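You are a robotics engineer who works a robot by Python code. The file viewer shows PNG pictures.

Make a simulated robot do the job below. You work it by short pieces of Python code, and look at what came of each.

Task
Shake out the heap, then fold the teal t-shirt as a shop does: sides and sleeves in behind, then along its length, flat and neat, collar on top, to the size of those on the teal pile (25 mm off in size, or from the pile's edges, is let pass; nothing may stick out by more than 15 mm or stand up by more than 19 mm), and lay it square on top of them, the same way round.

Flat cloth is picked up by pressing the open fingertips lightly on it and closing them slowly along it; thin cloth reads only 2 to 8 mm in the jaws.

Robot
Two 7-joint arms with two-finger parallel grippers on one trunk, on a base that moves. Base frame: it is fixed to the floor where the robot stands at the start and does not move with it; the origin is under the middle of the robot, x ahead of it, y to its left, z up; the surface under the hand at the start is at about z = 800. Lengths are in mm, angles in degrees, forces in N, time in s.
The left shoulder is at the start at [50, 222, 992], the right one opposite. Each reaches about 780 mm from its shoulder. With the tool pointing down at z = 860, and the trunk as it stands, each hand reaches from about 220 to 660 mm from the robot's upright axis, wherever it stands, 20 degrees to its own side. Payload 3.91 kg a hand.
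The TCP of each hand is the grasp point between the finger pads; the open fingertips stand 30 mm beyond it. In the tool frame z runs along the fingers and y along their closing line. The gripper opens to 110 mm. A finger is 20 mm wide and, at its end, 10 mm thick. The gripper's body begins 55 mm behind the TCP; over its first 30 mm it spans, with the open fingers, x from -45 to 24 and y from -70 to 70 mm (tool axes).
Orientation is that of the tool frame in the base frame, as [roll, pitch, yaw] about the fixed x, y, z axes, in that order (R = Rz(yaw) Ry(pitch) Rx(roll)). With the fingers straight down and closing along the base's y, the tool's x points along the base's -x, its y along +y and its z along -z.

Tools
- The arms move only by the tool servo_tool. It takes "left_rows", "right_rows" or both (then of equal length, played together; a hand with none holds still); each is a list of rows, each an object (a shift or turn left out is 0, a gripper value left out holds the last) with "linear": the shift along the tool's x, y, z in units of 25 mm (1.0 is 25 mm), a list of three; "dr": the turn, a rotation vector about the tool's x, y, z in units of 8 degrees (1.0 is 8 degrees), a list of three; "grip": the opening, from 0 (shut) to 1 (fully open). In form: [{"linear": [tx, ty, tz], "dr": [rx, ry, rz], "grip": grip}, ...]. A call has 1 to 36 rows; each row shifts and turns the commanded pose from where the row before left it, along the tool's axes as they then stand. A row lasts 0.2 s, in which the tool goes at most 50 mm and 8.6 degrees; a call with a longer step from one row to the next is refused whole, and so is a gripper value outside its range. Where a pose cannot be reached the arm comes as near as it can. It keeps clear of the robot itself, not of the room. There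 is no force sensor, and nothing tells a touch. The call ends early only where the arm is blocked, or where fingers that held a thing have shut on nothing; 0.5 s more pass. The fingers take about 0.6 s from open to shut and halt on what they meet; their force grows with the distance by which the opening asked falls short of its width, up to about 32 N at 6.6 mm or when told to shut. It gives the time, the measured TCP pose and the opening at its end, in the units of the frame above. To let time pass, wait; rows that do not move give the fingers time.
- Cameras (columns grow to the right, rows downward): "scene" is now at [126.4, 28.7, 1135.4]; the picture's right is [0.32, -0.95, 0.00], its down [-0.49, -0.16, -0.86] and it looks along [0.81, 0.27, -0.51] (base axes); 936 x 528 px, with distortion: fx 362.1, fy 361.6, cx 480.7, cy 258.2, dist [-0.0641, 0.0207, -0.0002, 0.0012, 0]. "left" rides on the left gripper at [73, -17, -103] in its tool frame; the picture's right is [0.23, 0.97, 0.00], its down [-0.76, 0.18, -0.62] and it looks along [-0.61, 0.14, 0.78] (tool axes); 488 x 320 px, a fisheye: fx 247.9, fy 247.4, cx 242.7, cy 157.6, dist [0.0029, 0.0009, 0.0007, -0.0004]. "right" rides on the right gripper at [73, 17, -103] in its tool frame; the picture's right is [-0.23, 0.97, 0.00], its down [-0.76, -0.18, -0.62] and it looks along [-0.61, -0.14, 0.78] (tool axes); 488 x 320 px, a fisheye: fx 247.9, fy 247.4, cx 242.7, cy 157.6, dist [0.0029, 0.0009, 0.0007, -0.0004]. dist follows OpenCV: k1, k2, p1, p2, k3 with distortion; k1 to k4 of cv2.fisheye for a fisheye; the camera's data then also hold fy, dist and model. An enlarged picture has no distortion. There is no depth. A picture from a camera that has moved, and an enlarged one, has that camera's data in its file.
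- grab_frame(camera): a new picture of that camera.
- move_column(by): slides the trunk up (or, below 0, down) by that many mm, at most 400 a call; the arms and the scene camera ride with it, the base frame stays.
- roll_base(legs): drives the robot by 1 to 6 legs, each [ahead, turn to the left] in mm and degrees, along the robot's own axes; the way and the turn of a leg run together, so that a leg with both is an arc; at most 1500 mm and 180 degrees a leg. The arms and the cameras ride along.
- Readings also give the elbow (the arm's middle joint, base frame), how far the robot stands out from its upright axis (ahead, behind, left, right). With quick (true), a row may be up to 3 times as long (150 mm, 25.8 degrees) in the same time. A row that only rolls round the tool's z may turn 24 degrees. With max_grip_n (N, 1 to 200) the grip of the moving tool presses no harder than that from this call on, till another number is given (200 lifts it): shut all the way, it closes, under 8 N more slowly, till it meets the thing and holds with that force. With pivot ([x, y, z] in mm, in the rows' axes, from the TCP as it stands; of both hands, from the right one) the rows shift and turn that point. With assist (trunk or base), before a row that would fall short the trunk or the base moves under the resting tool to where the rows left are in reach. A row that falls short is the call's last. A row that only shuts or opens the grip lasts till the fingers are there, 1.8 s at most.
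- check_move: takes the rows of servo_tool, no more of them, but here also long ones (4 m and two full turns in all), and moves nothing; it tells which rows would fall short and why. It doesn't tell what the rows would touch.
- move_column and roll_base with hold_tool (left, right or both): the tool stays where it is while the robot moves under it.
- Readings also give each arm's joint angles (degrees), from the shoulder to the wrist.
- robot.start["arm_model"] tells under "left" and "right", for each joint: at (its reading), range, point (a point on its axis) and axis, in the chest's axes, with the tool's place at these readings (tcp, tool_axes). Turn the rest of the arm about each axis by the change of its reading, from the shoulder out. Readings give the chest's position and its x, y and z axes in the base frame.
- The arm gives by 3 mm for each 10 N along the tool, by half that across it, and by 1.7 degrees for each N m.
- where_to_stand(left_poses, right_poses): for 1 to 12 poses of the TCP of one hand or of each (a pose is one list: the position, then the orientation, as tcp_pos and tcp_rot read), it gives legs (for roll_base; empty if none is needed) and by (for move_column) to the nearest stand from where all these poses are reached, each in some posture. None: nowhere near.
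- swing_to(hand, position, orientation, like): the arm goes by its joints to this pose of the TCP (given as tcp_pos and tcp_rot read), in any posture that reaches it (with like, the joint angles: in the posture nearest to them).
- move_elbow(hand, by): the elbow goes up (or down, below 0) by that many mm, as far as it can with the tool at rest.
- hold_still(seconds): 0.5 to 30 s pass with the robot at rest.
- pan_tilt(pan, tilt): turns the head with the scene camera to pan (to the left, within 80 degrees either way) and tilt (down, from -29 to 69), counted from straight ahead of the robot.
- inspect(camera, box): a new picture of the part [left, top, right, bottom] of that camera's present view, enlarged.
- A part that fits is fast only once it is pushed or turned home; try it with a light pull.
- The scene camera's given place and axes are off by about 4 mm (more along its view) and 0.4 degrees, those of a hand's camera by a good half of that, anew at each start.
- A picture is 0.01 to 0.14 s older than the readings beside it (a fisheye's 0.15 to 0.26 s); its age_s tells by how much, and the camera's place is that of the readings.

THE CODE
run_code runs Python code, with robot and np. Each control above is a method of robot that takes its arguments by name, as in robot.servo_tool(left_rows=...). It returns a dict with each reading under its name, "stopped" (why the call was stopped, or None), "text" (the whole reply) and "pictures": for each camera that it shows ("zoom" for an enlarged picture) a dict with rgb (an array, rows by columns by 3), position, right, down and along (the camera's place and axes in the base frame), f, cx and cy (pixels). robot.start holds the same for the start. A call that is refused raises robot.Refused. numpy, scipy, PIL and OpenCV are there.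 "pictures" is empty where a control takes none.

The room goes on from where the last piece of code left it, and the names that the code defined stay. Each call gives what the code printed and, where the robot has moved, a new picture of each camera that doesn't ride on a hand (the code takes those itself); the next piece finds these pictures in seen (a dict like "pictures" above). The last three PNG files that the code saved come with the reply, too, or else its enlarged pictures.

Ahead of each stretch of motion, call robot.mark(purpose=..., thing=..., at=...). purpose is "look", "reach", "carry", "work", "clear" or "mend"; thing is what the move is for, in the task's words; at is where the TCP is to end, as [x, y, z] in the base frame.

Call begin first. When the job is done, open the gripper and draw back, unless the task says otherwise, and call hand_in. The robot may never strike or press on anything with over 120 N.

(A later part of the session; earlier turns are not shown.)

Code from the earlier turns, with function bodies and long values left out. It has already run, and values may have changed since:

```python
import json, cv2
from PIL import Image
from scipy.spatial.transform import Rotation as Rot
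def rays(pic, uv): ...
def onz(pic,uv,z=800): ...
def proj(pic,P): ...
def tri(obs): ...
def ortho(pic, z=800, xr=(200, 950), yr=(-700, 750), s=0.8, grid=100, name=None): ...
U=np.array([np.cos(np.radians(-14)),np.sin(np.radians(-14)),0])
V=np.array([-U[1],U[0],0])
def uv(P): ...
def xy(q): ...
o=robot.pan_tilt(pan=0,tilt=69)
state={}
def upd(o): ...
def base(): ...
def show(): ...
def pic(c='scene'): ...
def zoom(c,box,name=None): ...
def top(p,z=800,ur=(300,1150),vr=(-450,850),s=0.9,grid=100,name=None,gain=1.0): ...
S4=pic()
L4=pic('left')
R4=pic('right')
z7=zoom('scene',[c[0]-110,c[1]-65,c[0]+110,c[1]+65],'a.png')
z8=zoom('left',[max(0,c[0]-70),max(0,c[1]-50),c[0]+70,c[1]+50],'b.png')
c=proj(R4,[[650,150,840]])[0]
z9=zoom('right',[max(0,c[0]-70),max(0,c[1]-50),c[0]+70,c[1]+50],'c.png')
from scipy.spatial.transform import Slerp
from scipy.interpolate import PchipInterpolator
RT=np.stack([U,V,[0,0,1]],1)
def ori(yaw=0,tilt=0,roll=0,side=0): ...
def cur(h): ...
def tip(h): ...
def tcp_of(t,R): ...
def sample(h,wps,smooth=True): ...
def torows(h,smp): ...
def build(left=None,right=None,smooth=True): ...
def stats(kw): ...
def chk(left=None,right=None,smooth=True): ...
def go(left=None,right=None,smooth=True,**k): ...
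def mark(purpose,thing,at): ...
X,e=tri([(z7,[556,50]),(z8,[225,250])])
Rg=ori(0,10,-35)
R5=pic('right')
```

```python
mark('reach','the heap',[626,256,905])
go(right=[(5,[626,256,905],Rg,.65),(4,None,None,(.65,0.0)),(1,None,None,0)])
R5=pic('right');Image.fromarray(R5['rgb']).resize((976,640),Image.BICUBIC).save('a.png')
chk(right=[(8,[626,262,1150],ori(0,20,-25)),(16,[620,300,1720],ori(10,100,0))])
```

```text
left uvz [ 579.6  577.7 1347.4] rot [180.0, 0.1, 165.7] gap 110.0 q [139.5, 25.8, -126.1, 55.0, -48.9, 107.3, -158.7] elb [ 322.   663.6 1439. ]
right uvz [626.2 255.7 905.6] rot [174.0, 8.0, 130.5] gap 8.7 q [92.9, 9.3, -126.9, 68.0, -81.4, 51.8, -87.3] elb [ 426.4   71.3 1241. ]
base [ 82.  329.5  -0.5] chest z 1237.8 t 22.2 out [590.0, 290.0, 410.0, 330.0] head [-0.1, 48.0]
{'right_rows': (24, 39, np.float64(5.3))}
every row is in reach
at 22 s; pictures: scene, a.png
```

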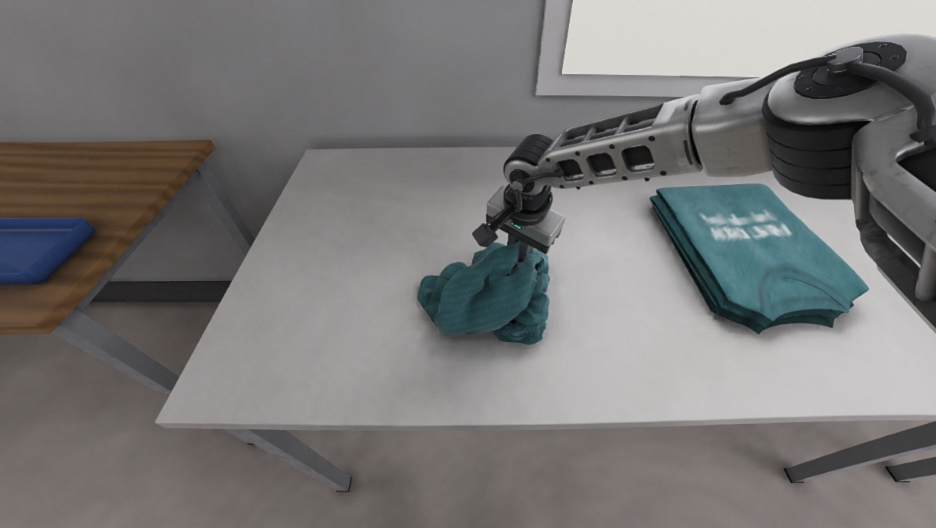

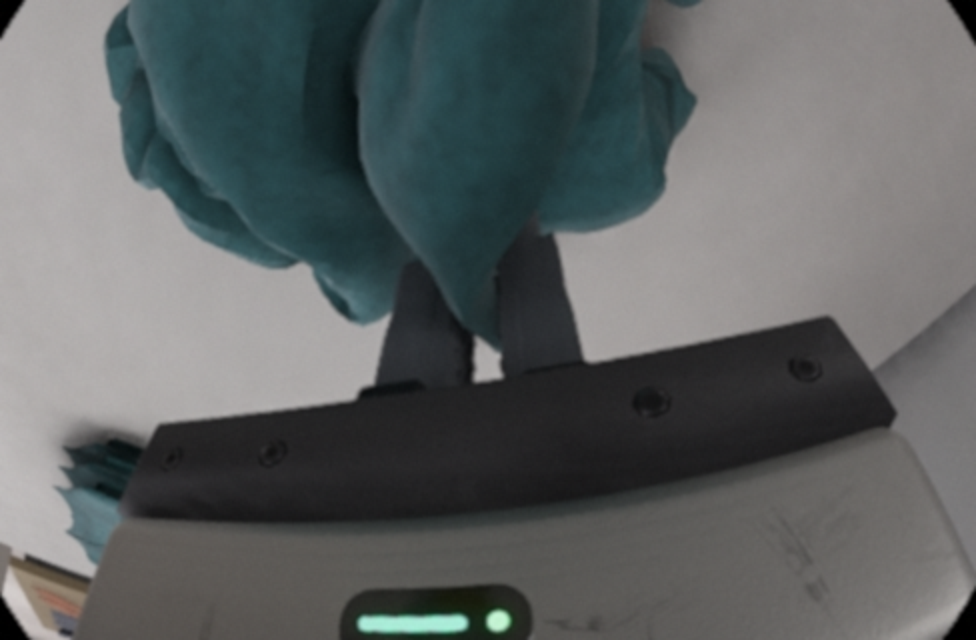

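```python
mark('work','shake out the heap',[620,300,1720])
go(right=[(8,[626,262,1150],ori(0,20,-25)),(16,[620,300,1720],ori(10,100,0))])
upd(robot.pan_tilt(pan=0,tilt=15))
```

```text
left uvz [ 579.8  577.5 1347.3] rot [180.0, 0.1, 165.7] gap 110.0 q [139.5, 25.8, -126.1, 54.9, -48.9, 107.3, -158.7] elb [ 322.   663.6 1439. ]
right uvz [ 619.1  301.6 1719.8] rot [-0.5, 79.9, -4.5] gap 8.3 q [149.9, 1.2, -102.0, 38.0, -99.6, 44.8, -136.9] elb [ 282.9  117.9 1493. ]
base [ 82.  329.5  -0.5] chest z 1237.6 t 27.8 out [570.0, 290.0, 410.0, 290.0] head [-0.1, 48.0]
at 29 s; pictures: scene
```

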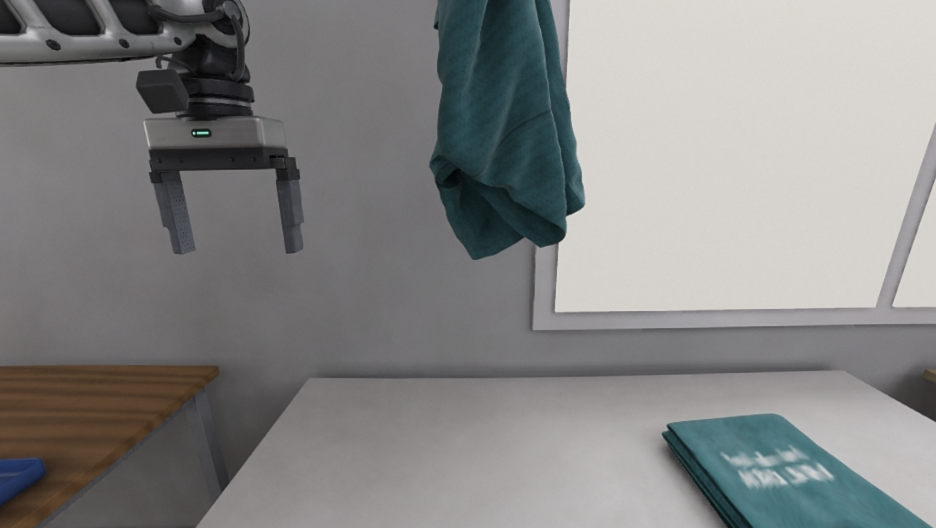

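```python
mark('look','the teal t-shirt',[620,300,1720])
upd(robot.pan_tilt(pan=0,tilt=-8))
S5=pic()
za=zoom('scene',[380,10,640,220],'a.png');zb=zoom('scene',[380,210,640,420],'b.png')
R5=pic('right');Image.fromarray(R5['rgb']).resize((976,640),Image.BICUBIC).save('c.png')
```

```text
at 31 s; pictures: scene, a.png, b.png, c.png
```

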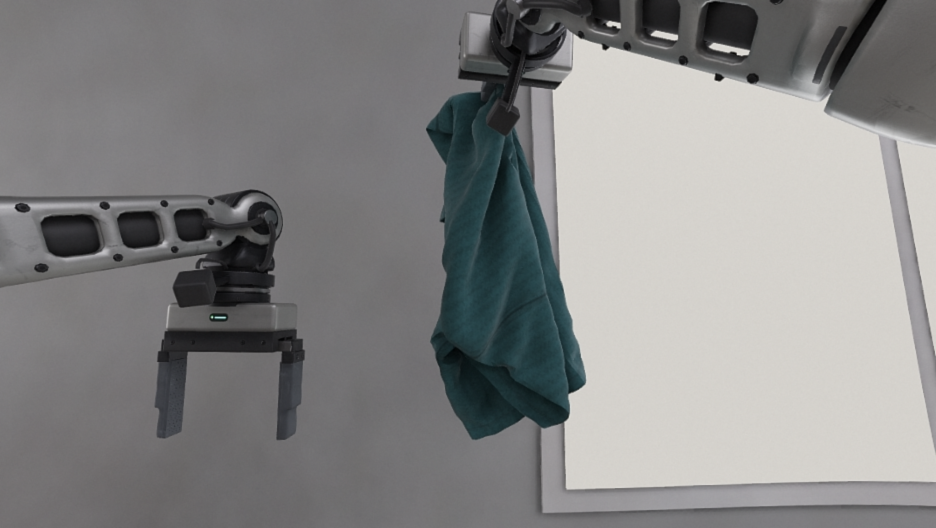

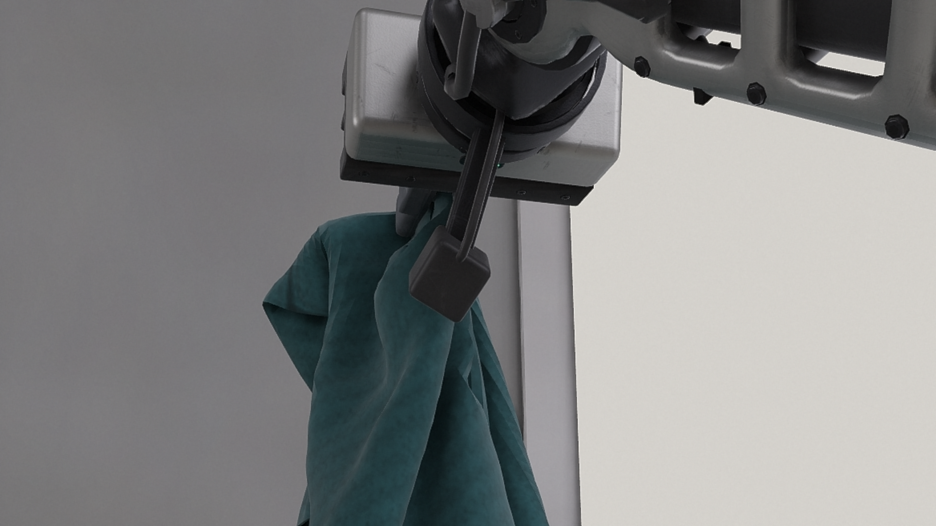

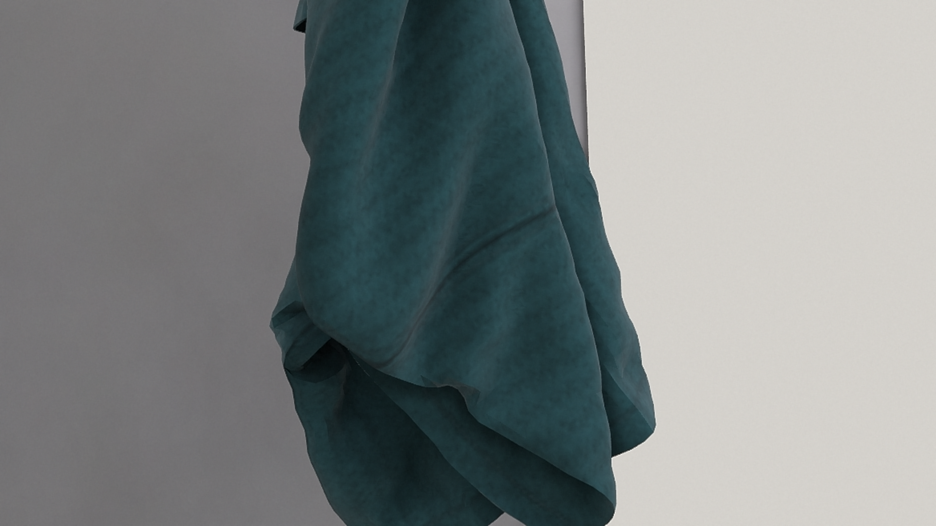

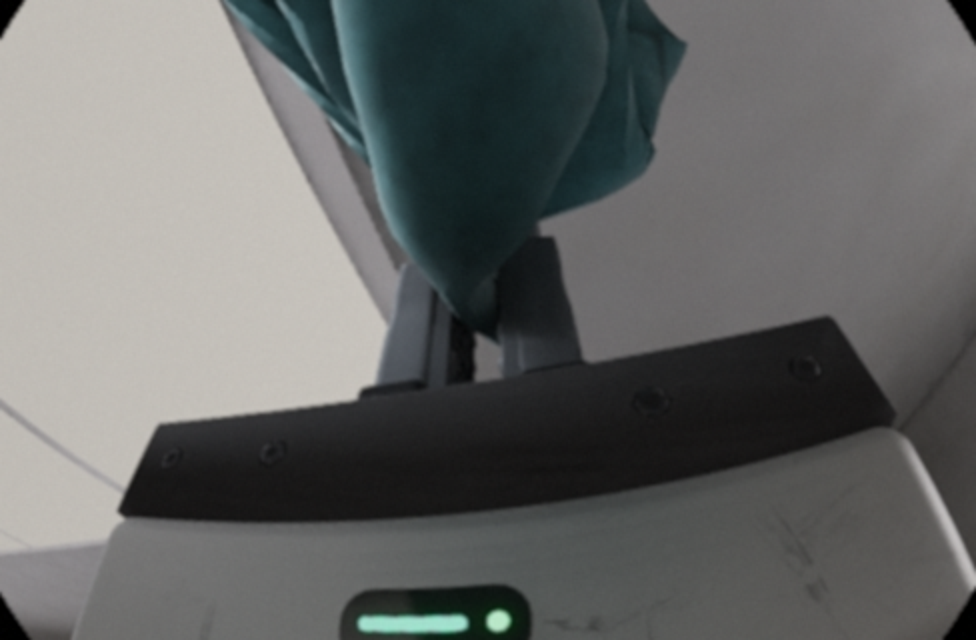

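```python
Rs=ori(10,90,0)
mark('work','shake out the heap',[620,300,1640])
w=[(1,[620,300,1680],ori(10,95,0)),(1,[620,300,1560],Rs),(1,None,None)]
for i in range(3):
    w+=[(1,[620,300,1690],Rs),(1,None),(1,[620,300,1550],Rs),(1,None)]
w+=[(3,[620,300,1640],Rs),(3,None)]
go(right=w,smooth=False,quick=True)
S5=pic()
za=zoom('scene',[380,60,640,270],'a.png');zb=zoom('scene',[380,260,640,500],'b.png')
```

```text
left uvz [ 579.8  577.7 1347.3] rot [180.0, 0.1, 165.7] gap 110.0 q [139.5, 25.7, -126.1, 54.9, -48.9, 107.3, -158.7] elb [ 322.   663.6 1439. ]
right uvz [ 619.9  300.8 1639.7] rot [18.9, 89.9, 14.9] gap 8.5 q [151.4, 9.9, -106.3, 59.4, -99.2, 49.8, -125.9] elb [ 276.8   72.1 1495. ]
base [ 82.  329.5  -0.5] chest z 1237.5 t 38.3 out [570.0, 290.0, 410.0, 330.0] head [-0.1, -8.1]
at 39 s; pictures: scene, a.png, b.png
```

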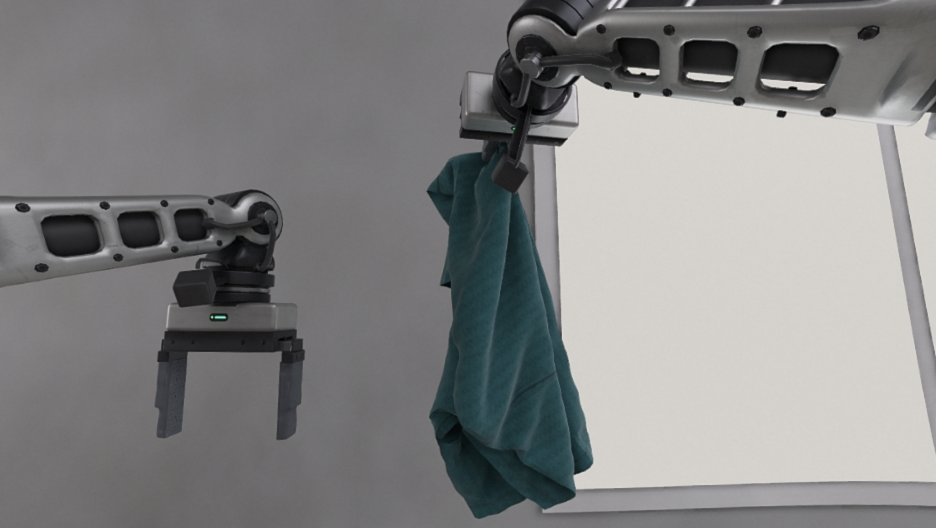

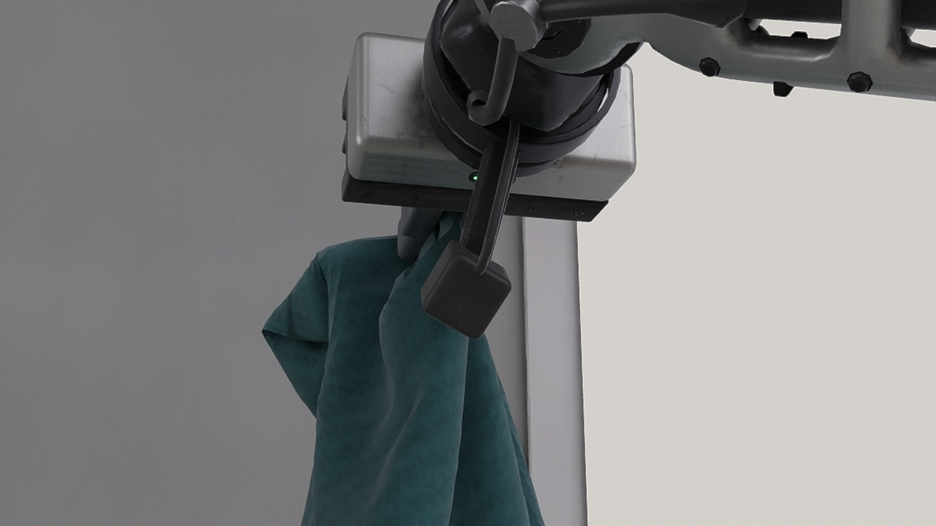

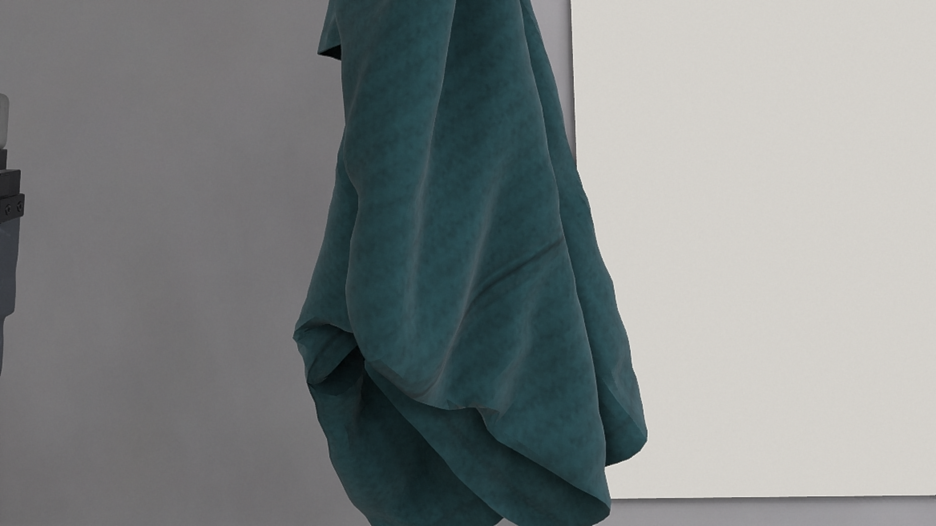

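```python
def bright(p,name,g=2.0,size=None):
    im=(255*np.clip((p['rgb']/255.)*g,0,1)**0.85).astype(np.uint8)
    I=Image.fromarray(im)
    if size: I=I.resize(size,Image.BICUBIC)
    I.save(name)
zc=zoom('scene',[400,385,610,528]);bright(zc,'a.png',2.2)
zd=zoom('scene',[400,140,560,300]);bright(zd,'b.png',2.2)
bright(pic('left'),'c.png',1.3,(976,640))
```

```text
at 39 s; pictures: a.png, b.png, c.png
```

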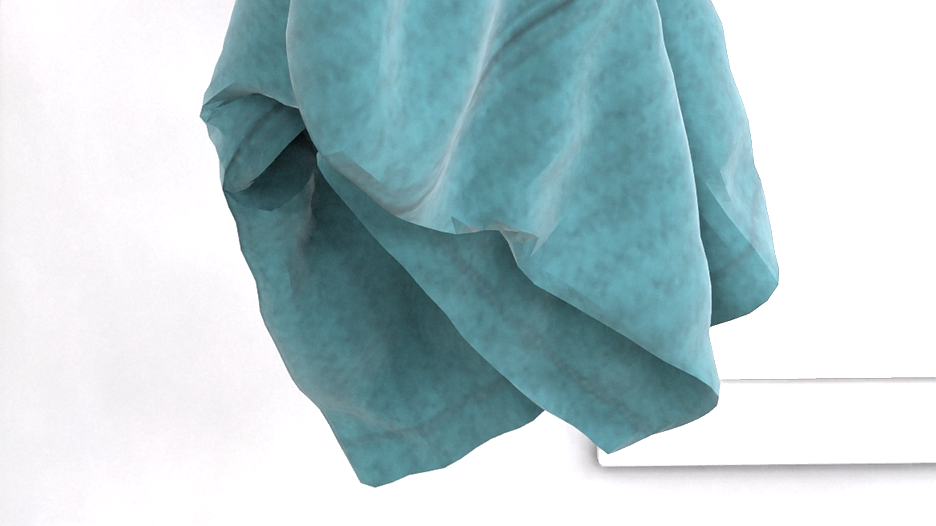

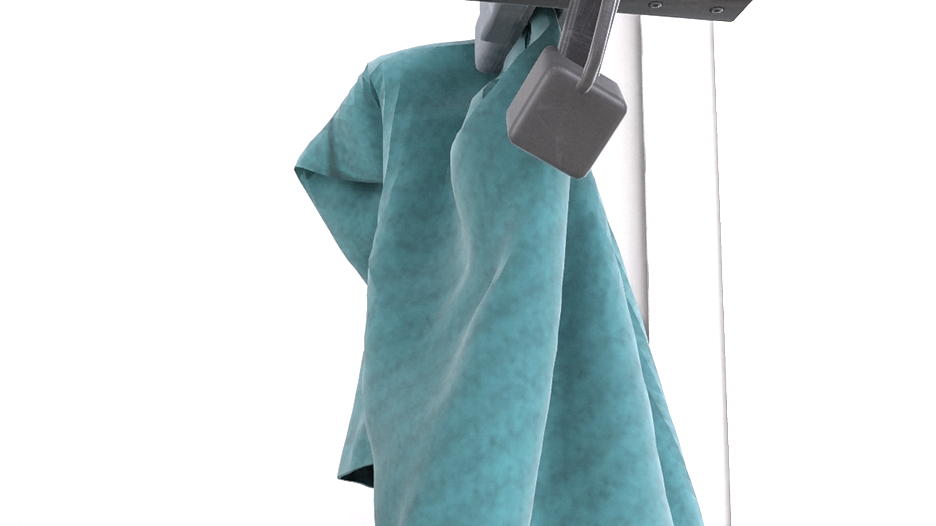

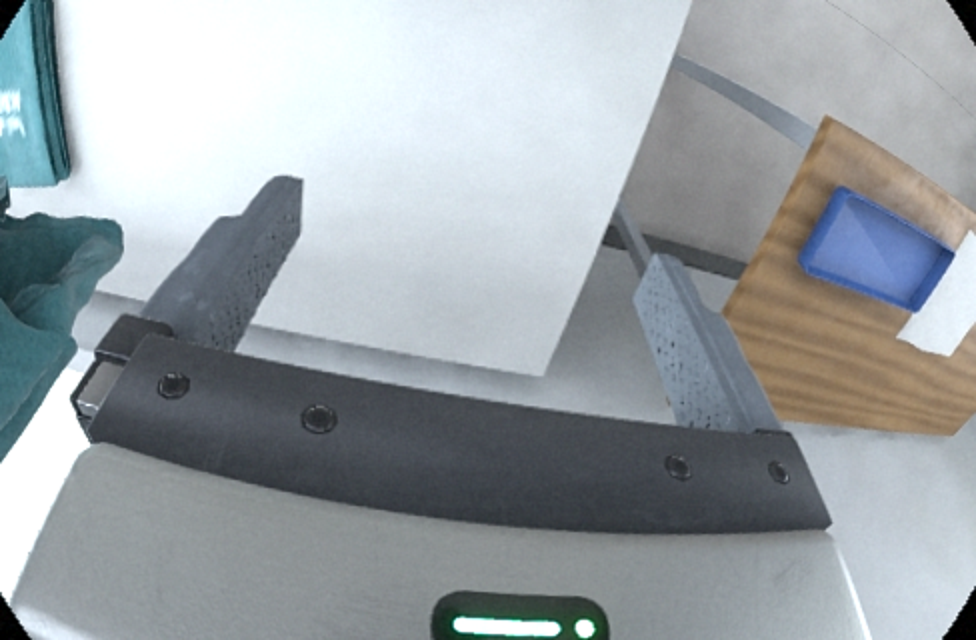

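```python
def onu(p,px,u):
    r=uv(rays(p,px));o=uv(p['position']);return o+r*((u-o[0])/r[:,0:1])
print(onu(zc,[[220,150],[370,485],[610,452],[778,280],[430,220]],630))
mark('reach','the shoulder of the teal t-shirt',[570,540,1180])
Rl=ori(-60,90,0)
w=[(16,[570,540,1180],Rl,.8)]
chk(left=w)
go(left=w)
L6=pic('left');bright(L6,'a.png',1.6,(976,640))
```

```text
[[ 630.   375.2 1312.8]
 [ 630.   327.3 1215.1]
 [ 630.   253.1 1224.1]
 [ 630.   198.7 1273.5]
 [ 630.   308.4 1291.6]]
{'left_rows': (16, 11, np.float64(6.5))}
left hand would fall short: row 11, 12, 13, 14, 15, 16 (row 11: joint 7 at its end (1 is at the shoulder); short by 9.0 mm and 5.0 degrees; another posture of the arm reaches the last pose; with assist the robot looks for a place from which the rows are in reach)
left uvz [ 573.3  554.4 1243.8] rot [-159.5, 54.8, 144.7] gap 88.1 q [86.4, 72.0, -64.2, 110.7, -77.0, 54.2, -172.6] elb [ 245.2  826.9 1240. ]
right uvz [ 619.8  300.1 1639.6] rot [24.5, 89.9, 20.5] gap 8.5 q [151.8, 9.9, -107.1, 59.6, -98.8, 49.5, -125.6] elb [ 274.6   72.6 1496. ]
base [ 82.  329.5  -0.5] chest z 1237.8 t 41.9 out [570.0, 290.0, 570.0, 330.0] head [-0.1, -8.1]
at 42 s; pictures: scene, a.png
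```

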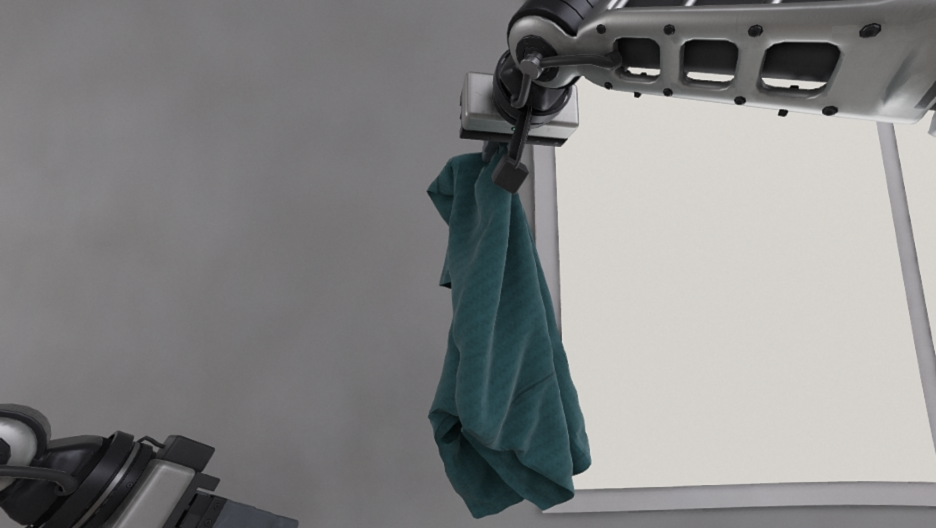

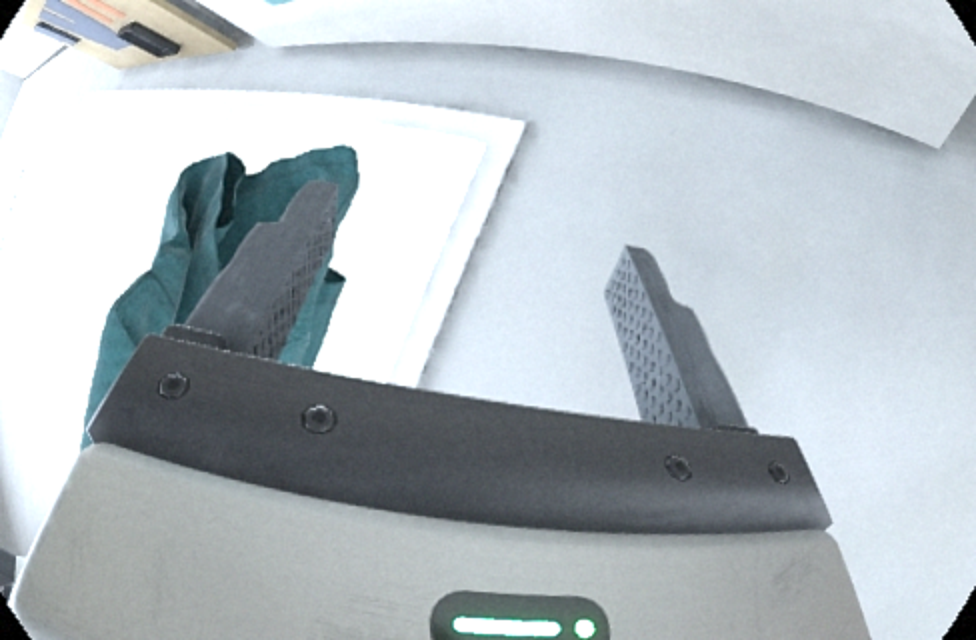

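```python
from scipy.optimize import least_squares
AM=robot.start['arm_model']
def fk_chest(h,q):
    m=AM[h];R=np.eye(3);t=np.zeros(3);pts=[]
    for i in range(7):
        a=np.array(m['axis'][i]);a=a/np.linalg.norm(a);p=np.array(m['point'][i])
        pts.append(R@p+t)
        Ri=Rot.from_rotvec(a*np.radians(q[i]-m['at'][i])).as_matrix()
        t=R@(p-Ri@p)+t;R=R@Ri
    return R@np.array(m['tcp'])+t,R@np.array(m['tool_axes']).T,np.array(pts)
def chest(b=None,cz=None):
    if b is None: b=base()
    if cz is None: cz=state['chest position'][2]
    return xy([b[0],b[1],cz]),Rot.from_euler('z',b[2]-14,degrees=True).as_matrix()
def fk(h,q,b=None,cz=None):
    c,C=chest(b,cz);p,R,pts=fk_chest(h,q);return uv(C@p+c),C@R,uv(pts@C.T+c)
def ik(h,p,R,q0=None,b=None,cz=None,w=0.02):
    q0=np.array(state[h+'_joint angles'] if q0 is None else q0,float);rg=np.array(AM[h]['range'])
    def f(q):
        pp,RR,_=fk(h,q,b,cz)
        return np.r_[pp-np.array(p),np.degrees(Rot.from_matrix(RR.T@R).as_rotvec())*3,w*(q-q0)]
    s=least_squares(f,np.clip(q0,rg[:,0]+3.1,rg[:,1]-3.1),bounds=(rg[:,0]+3,rg[:,1]-3),max_nfev=60)
    return s.x,float(np.linalg.norm(s.fun[:6]))
for h in('left','right'): print(fk(h,state[h+'_joint angles'])[0],cur(h)[0])
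def go(left=None,right=None,smooth=True,force=False,**k):
    kw=build(left,right,smooth)
    t=robot.check_move(**kw)['text']
    if 'every row is in reach' not in t and not force:
        print('NOT MOVED:',t);raise RuntimeError('reach')
    o=upd(robot.servo_tool(**kw,**k));show();return o
for roll in(0,-45,-90,-135,-180,90):
    print(roll,ik('left',[600,480,1250],ori(-50,90,roll)))
zl=zoom('left',[30,50,210,230]);bright(zl,'a.png',2.2)
print(tri([(zc,[370,485]),(L6,[352/2,148/2])]))
```

```text
[ 573.9  555.1 1244. ] [ 573.3  554.4 1243.8]
[ 620.1  300.9 1639.6] [ 619.8  300.1 1639.6]
0 (array([ 111.7,   66.9, -113.4,  114.2, -117.2,   -7.7, -146.7]), 0.11294278616439232)
-45 (array([ 102.6,   68. , -102.5,  114.1, -142.1,   -4.8, -169. ]), 0.043996253046744975)
-90 (array([ 139.6,   58.2, -137.6,  113.7, -161. ,   -4.5, -169. ]), 49.99485597890215)
-135 (array([ 152.2,   31.4, -144. ,  126.6, -161. ,   39.1, -169. ]), 132.49592264056295)
-180 (array([ 95.1,  68.4, -93.6, 114.1,  -1.5,   3.8, -86.4]), 0.03962965879748241)
90 (array([  84.1,   68.2,  -80.6,  114.1,  -49.9,    5.8, -130.3]), 0.03699249107125489)
(array([ 755.5,  149.1, 1179.8]), [0.9, 0.9])
at 43 s; pictures: a.png
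```

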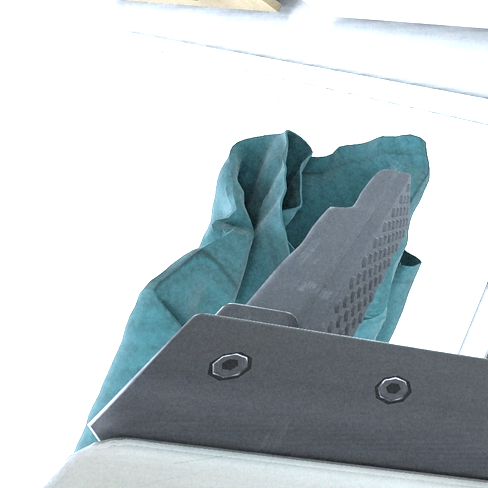

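```python
mark('reach','the shoulder of the teal t-shirt',[570,510,1330])
w=[(8,[565,540,1290],ori(-50,80,90),.8),(12,[570,510,1330],ori(-60,90,179),.8)]
print(stats(build(left=w)))
go(left=w)
L7=pic('left');bright(L7,'a.png',1.6,(976,640))
zl=zoom('left',[120,0,370,200]);bright(zl,'b.png',2.2,(976,976))
```

```text
{'left_rows': (20, 7, np.float64(9.7))}
Traceback (most recent call last):
  File "code17", line 5, in <module>
    go(left=w)
    ~~^^^^^^^^
  File "code16", line 31, in go
    o=upd(robot.servo_tool(**kw,**k));show();return o
          ~~~~~~~~~~~~~~~~^^^^^^^^^^
Refused: row 1 steps farther than a row can; nothing moved
at 43 s; pictures: scene
```

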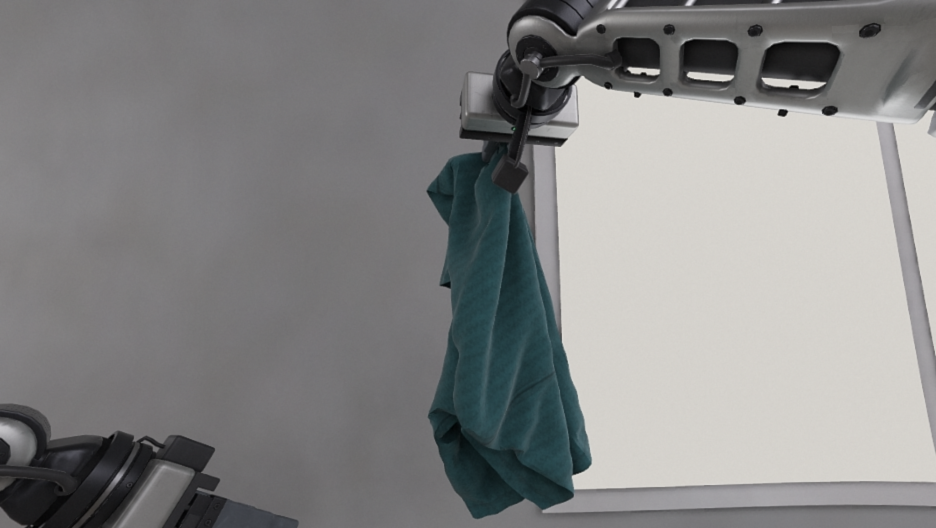

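```python
w=[(10,[565,540,1290],ori(-50,80,90),.8),(11,[570,510,1330],ori(-60,90,179),.8)]
print(stats(build(left=w)))
go(left=w)
L7=pic('left');bright(L7,'a.png',1.6,(976,640))
zl=zoom('left',[120,0,370,200]);bright(zl,'b.png',2.2,(976,976))
```

```text
{'left_rows': (21, 5, np.float64(8.1))}
left uvz [ 570.7  509.9 1328.9] rot [-99.2, -89.5, -154.8] gap 88.1 q [85.7, 71.6, -67.4, 108.5, -32.4, 28.3, -49.9] elb [ 247.4  826.4 1239. ]
right uvz [ 620.   300.4 1639.7] rot [30.2, 89.9, 26.2] gap 8.5 q [151.8, 10.2, -107.2, 60.2, -99.1, 49.4, -125.1] elb [ 274.8   71.6 1498. ]
base [ 82.  329.5  -0.5] chest z 1239.8 t 47.5 out [570.0, 290.0, 560.0, 330.0] head [-0.1, -8.1]
at 47 s; pictures: scene, a.png, b.png
```

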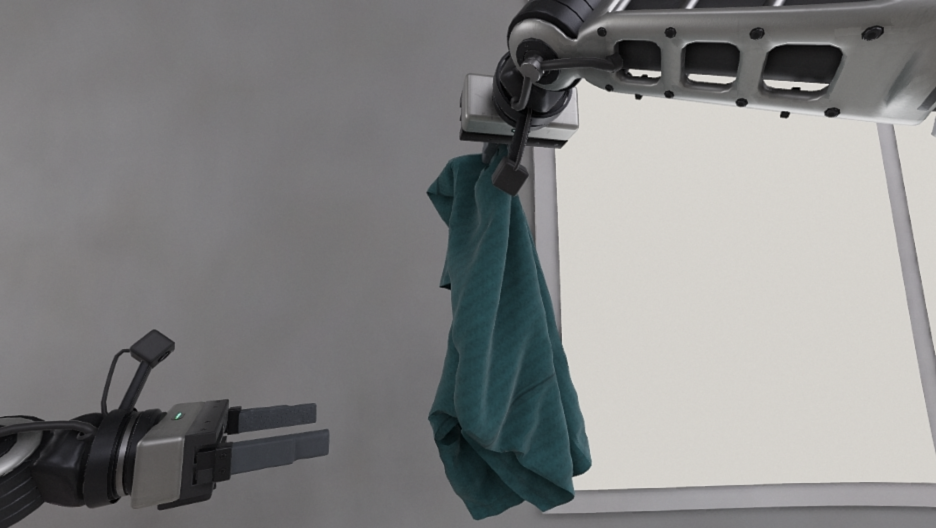

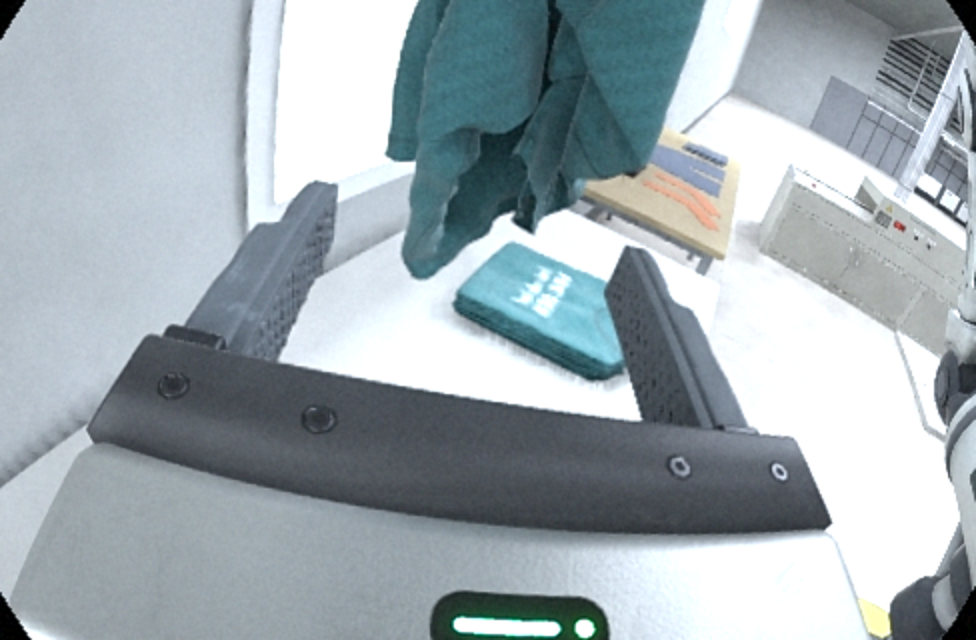

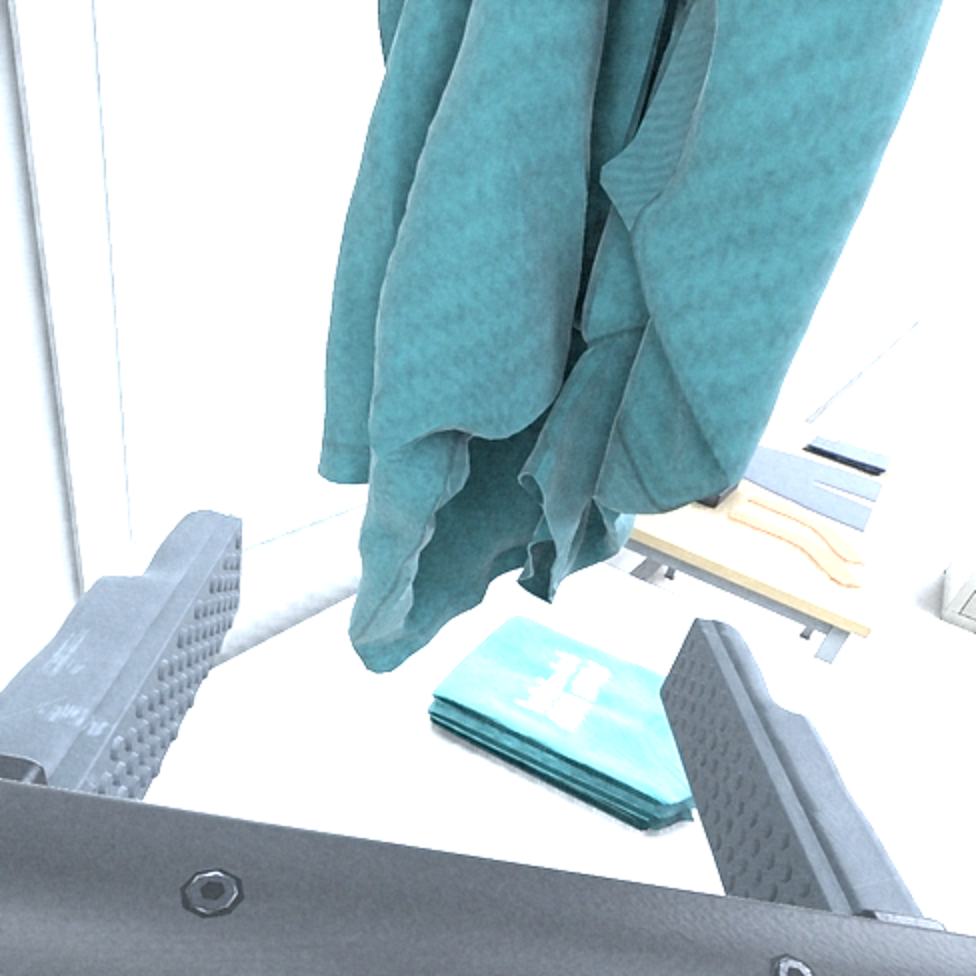

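```python
zl=zoom('left',[235,0,355,120]);bright(zl,'a.png',2.2,(976,976))
zc=zoom('scene',[400,330,610,528]);bright(zc,'b.png',2.4)
print(zl['rgb'].shape,zc['rgb'].shape)
```

```text
(488, 488, 3) (526, 936, 3)
at 47 s; pictures: a.png, b.png
```

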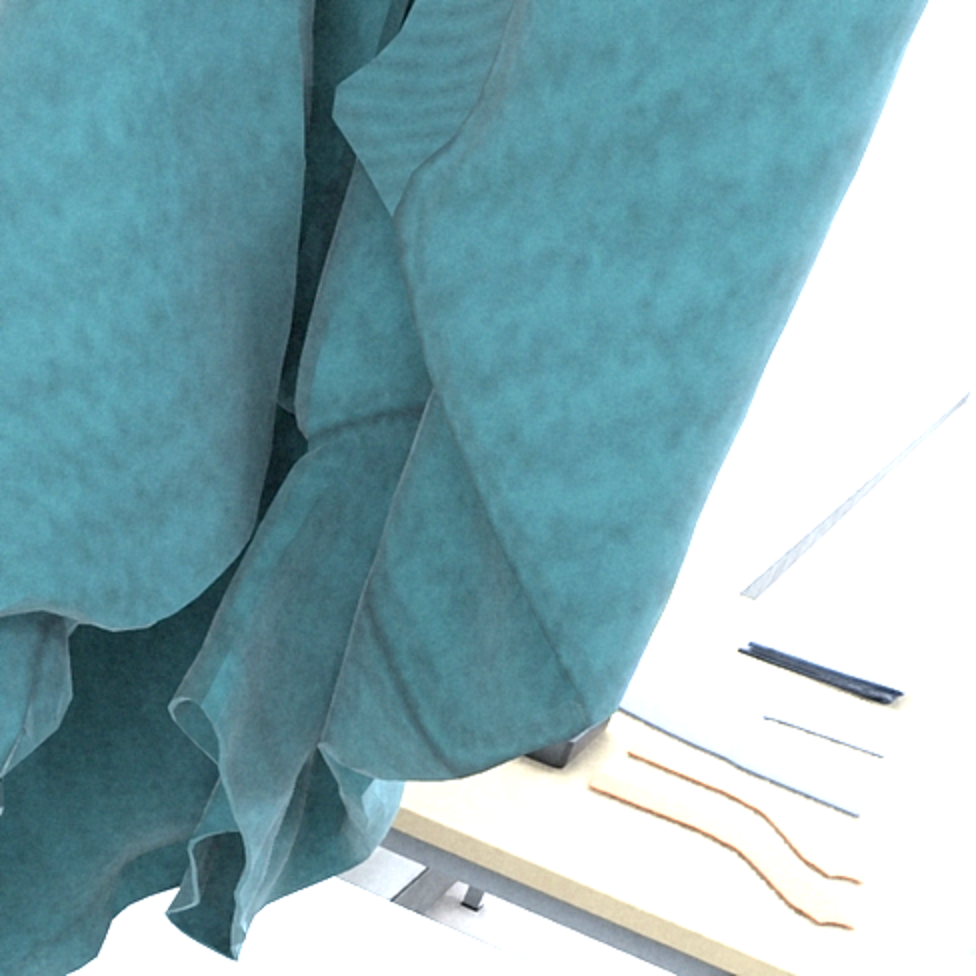

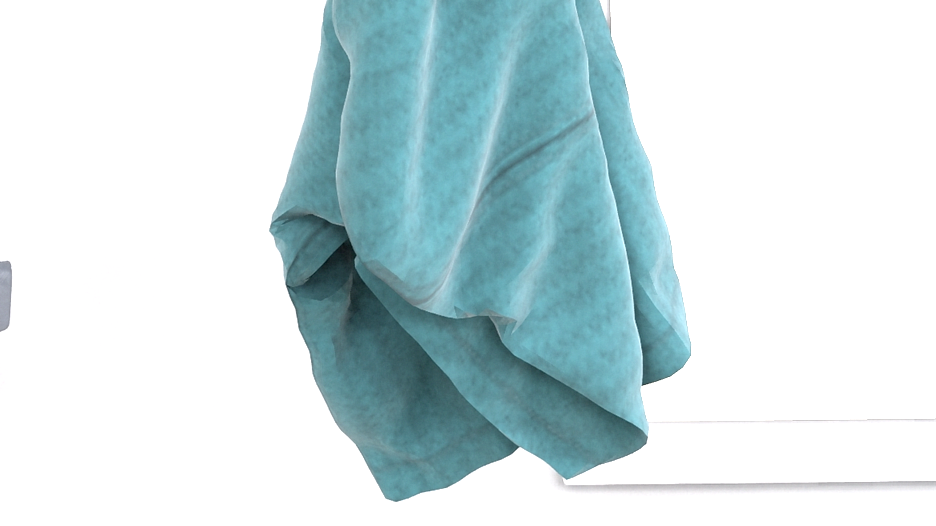

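```python
def epi(pa,pts,pb,name,ds=range(150,420,25),g=2.4,scale=1):
    im=np.ascontiguousarray((255*np.clip((pb['rgb']/255.)*g,0,1)**0.85).astype(np.uint8))
    if scale!=1: im=cv2.resize(im,None,fx=scale,fy=scale,interpolation=cv2.INTER_CUBIC)
    cols=[(255,0,0),(0,0,255),(255,0,255),(255,128,0),(0,140,0),(0,0,0)]
    for i,p in enumerate(pts):
        r=rays(pa,[p])[0];P=np.array([pa['position']+r*d for d in ds]);q=proj(pb,P)*scale
        cv2.polylines(im,[q.astype(np.int32)],False,cols[i%6],1)
        for d,qq in zip(ds,q):
            cv2.circle(im,tuple(int(x) for x in qq),2,cols[i%6],-1);cv2.putText(im,str(d),(int(qq[0]),int(qq[1])-4),0,.35,cols[i%6],1)
    Image.fromarray(im).save(name)
def along(pa,p,d): return uv(pa['position']+rays(pa,[p])[0]*d)
P=[[200,110],[295,357],[222,386],[118,479],[160,372],[167,50]]
epi(zl,P,zc,'a.png')
for p in P: print(p,along(zl,p,250),along(zl,p,300))
```

```text
[200, 110] [ 615.   371.  1388.4] [ 631.3  323.8 1385.9]
[295, 357] [ 564.5  367.4 1336.4] [ 570.7  319.5 1323.5]
[222, 386] [ 580.7  374.4 1322.3] [ 590.2  328.  1306.5]
[118, 479] [ 597.9  393.7 1287.7] [ 610.8  351.  1265. ]
[160, 372] [ 599.8  379.8 1320.6] [ 613.1  334.3 1304.5]
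[167, 50] [ 627.3  375.3 1399.1] [ 646.1  329.  1398.7]
at 47 s; pictures: a.png
```

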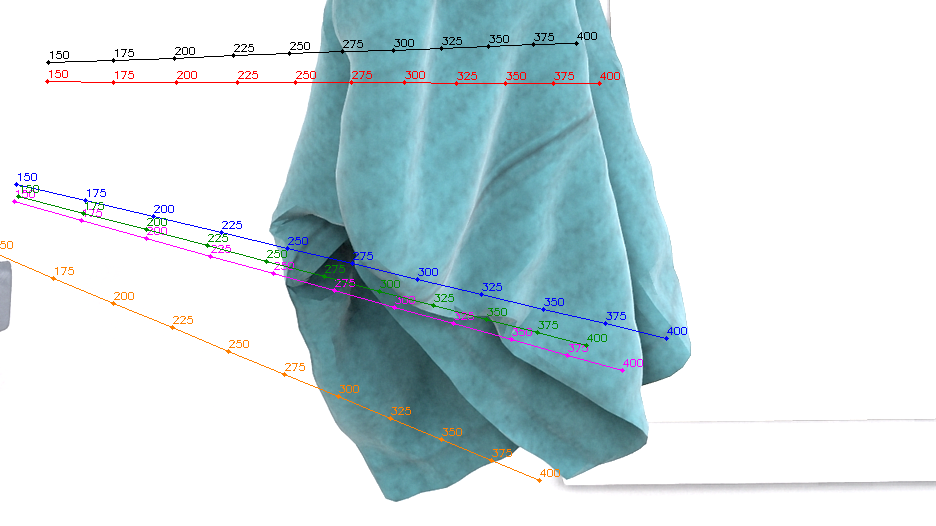

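```python
mark('reach','the shoulder of the teal t-shirt',[580,325,1325])
go(left=[(6,[560,420,1305],ori(-75,100,165),.6)])
L8=pic('left');bright(L8,'a.png',1.6,(976,640))
c=proj(L8,xy([[585,325,1330]]))[0];print(c)
zl2=zoom('left',[c[0]-75,max(0,c[1]-75),c[0]+75,max(0,c[1]-75)+150])
epi(zl,P,zl2,'b.png',ds=range(250,360,10),g=2.2,scale=2)
```

```text
left uvz [ 559.8  420.3 1305.3] rot [-55.7, -71.5, 148.2] gap 66.0 q [68.1, 55.6, -55.3, 106.6, -20.9, 28.7, -84.7] elb [ 308.3  784.9 1180. ]
right uvz [ 620.1  300.5 1639.7] rot [29.6, 89.9, 25.6] gap 8.5 q [151.8, 9.9, -107.0, 59.5, -98.7, 49.5, -125.7] elb [ 275.6   72.8 1496. ]
base [ 82.  329.5  -0.5] chest z 1237.6 t 49.1 out [570.0, 290.0, 530.0, 330.0] head [-0.1, -8.1]
[242.5  69.5]
at 50 s; pictures: scene, a.png, b.png
```

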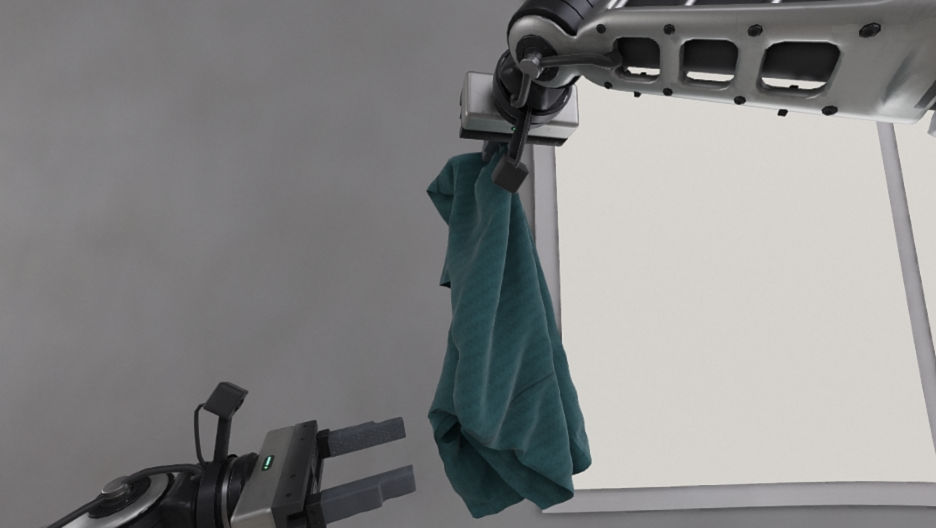

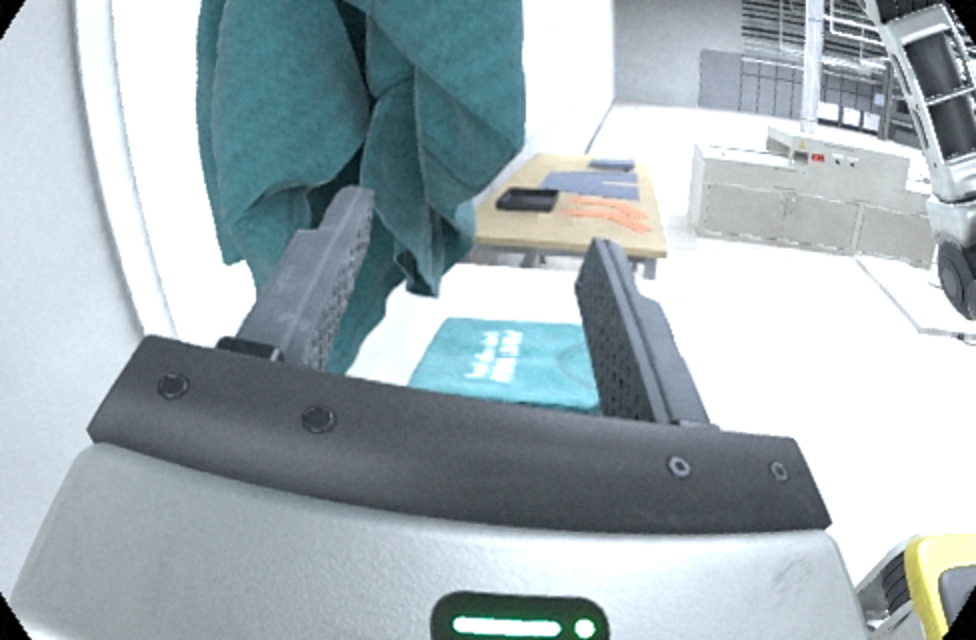

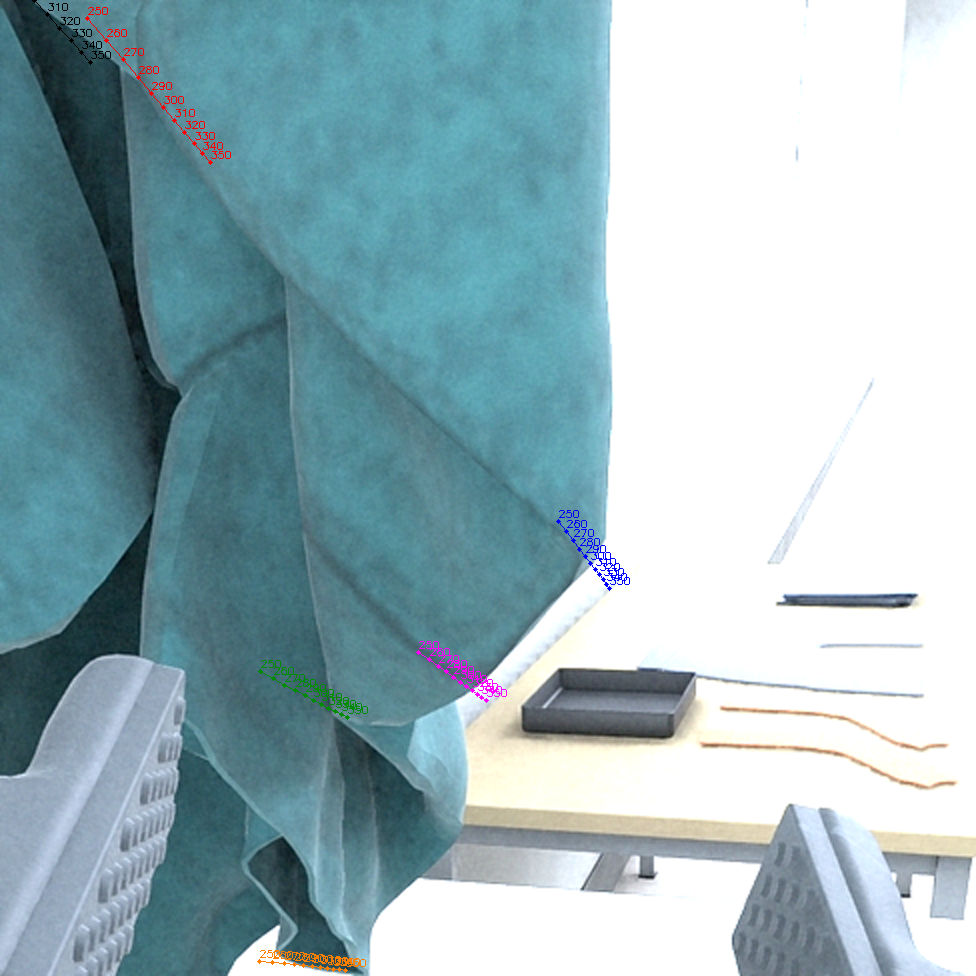

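```python
Rl=ori(-75,95,222);a=uv(Rl[:,2]);print(a,uv(Rl[:,1]))
T=np.array([580,325,1329.])
mark('reach','the shoulder of the teal t-shirt',T-8*a)
go(left=[(8,T-55*a,Rl,.7),(3,T-8*a,Rl,.7)])
L8=pic('left');bright(L8,'a.png',1.6,(976,640))
zoom('scene',[330,330,610,528],'b.png')
```

```text
[ 0.3 -1.   0.1] [-0.7 -0.1  0.7]
left uvz [ 577.8  332.1 1328.5] rot [83.1, -47.7, 5.8] gap 77.0 q [93.8, 44.3, -80.7, 100.5, -13.8, 18.9, -26.6] elb [ 361.1  742.4 1256. ]
right uvz [ 620.   300.5 1639.7] rot [26.2, 89.9, 22.2] gap 8.5 q [151.8, 9.9, -107.0, 59.5, -98.7, 49.5, -125.7] elb [ 275.6   72.8 1496. ]
base [ 82.  329.5  -0.5] chest z 1237.6 t 52.3 out [570.0, 290.0, 480.0, 330.0] head [-0.1, -8.1]
at 53 s; pictures: scene, a.png, b.png
```

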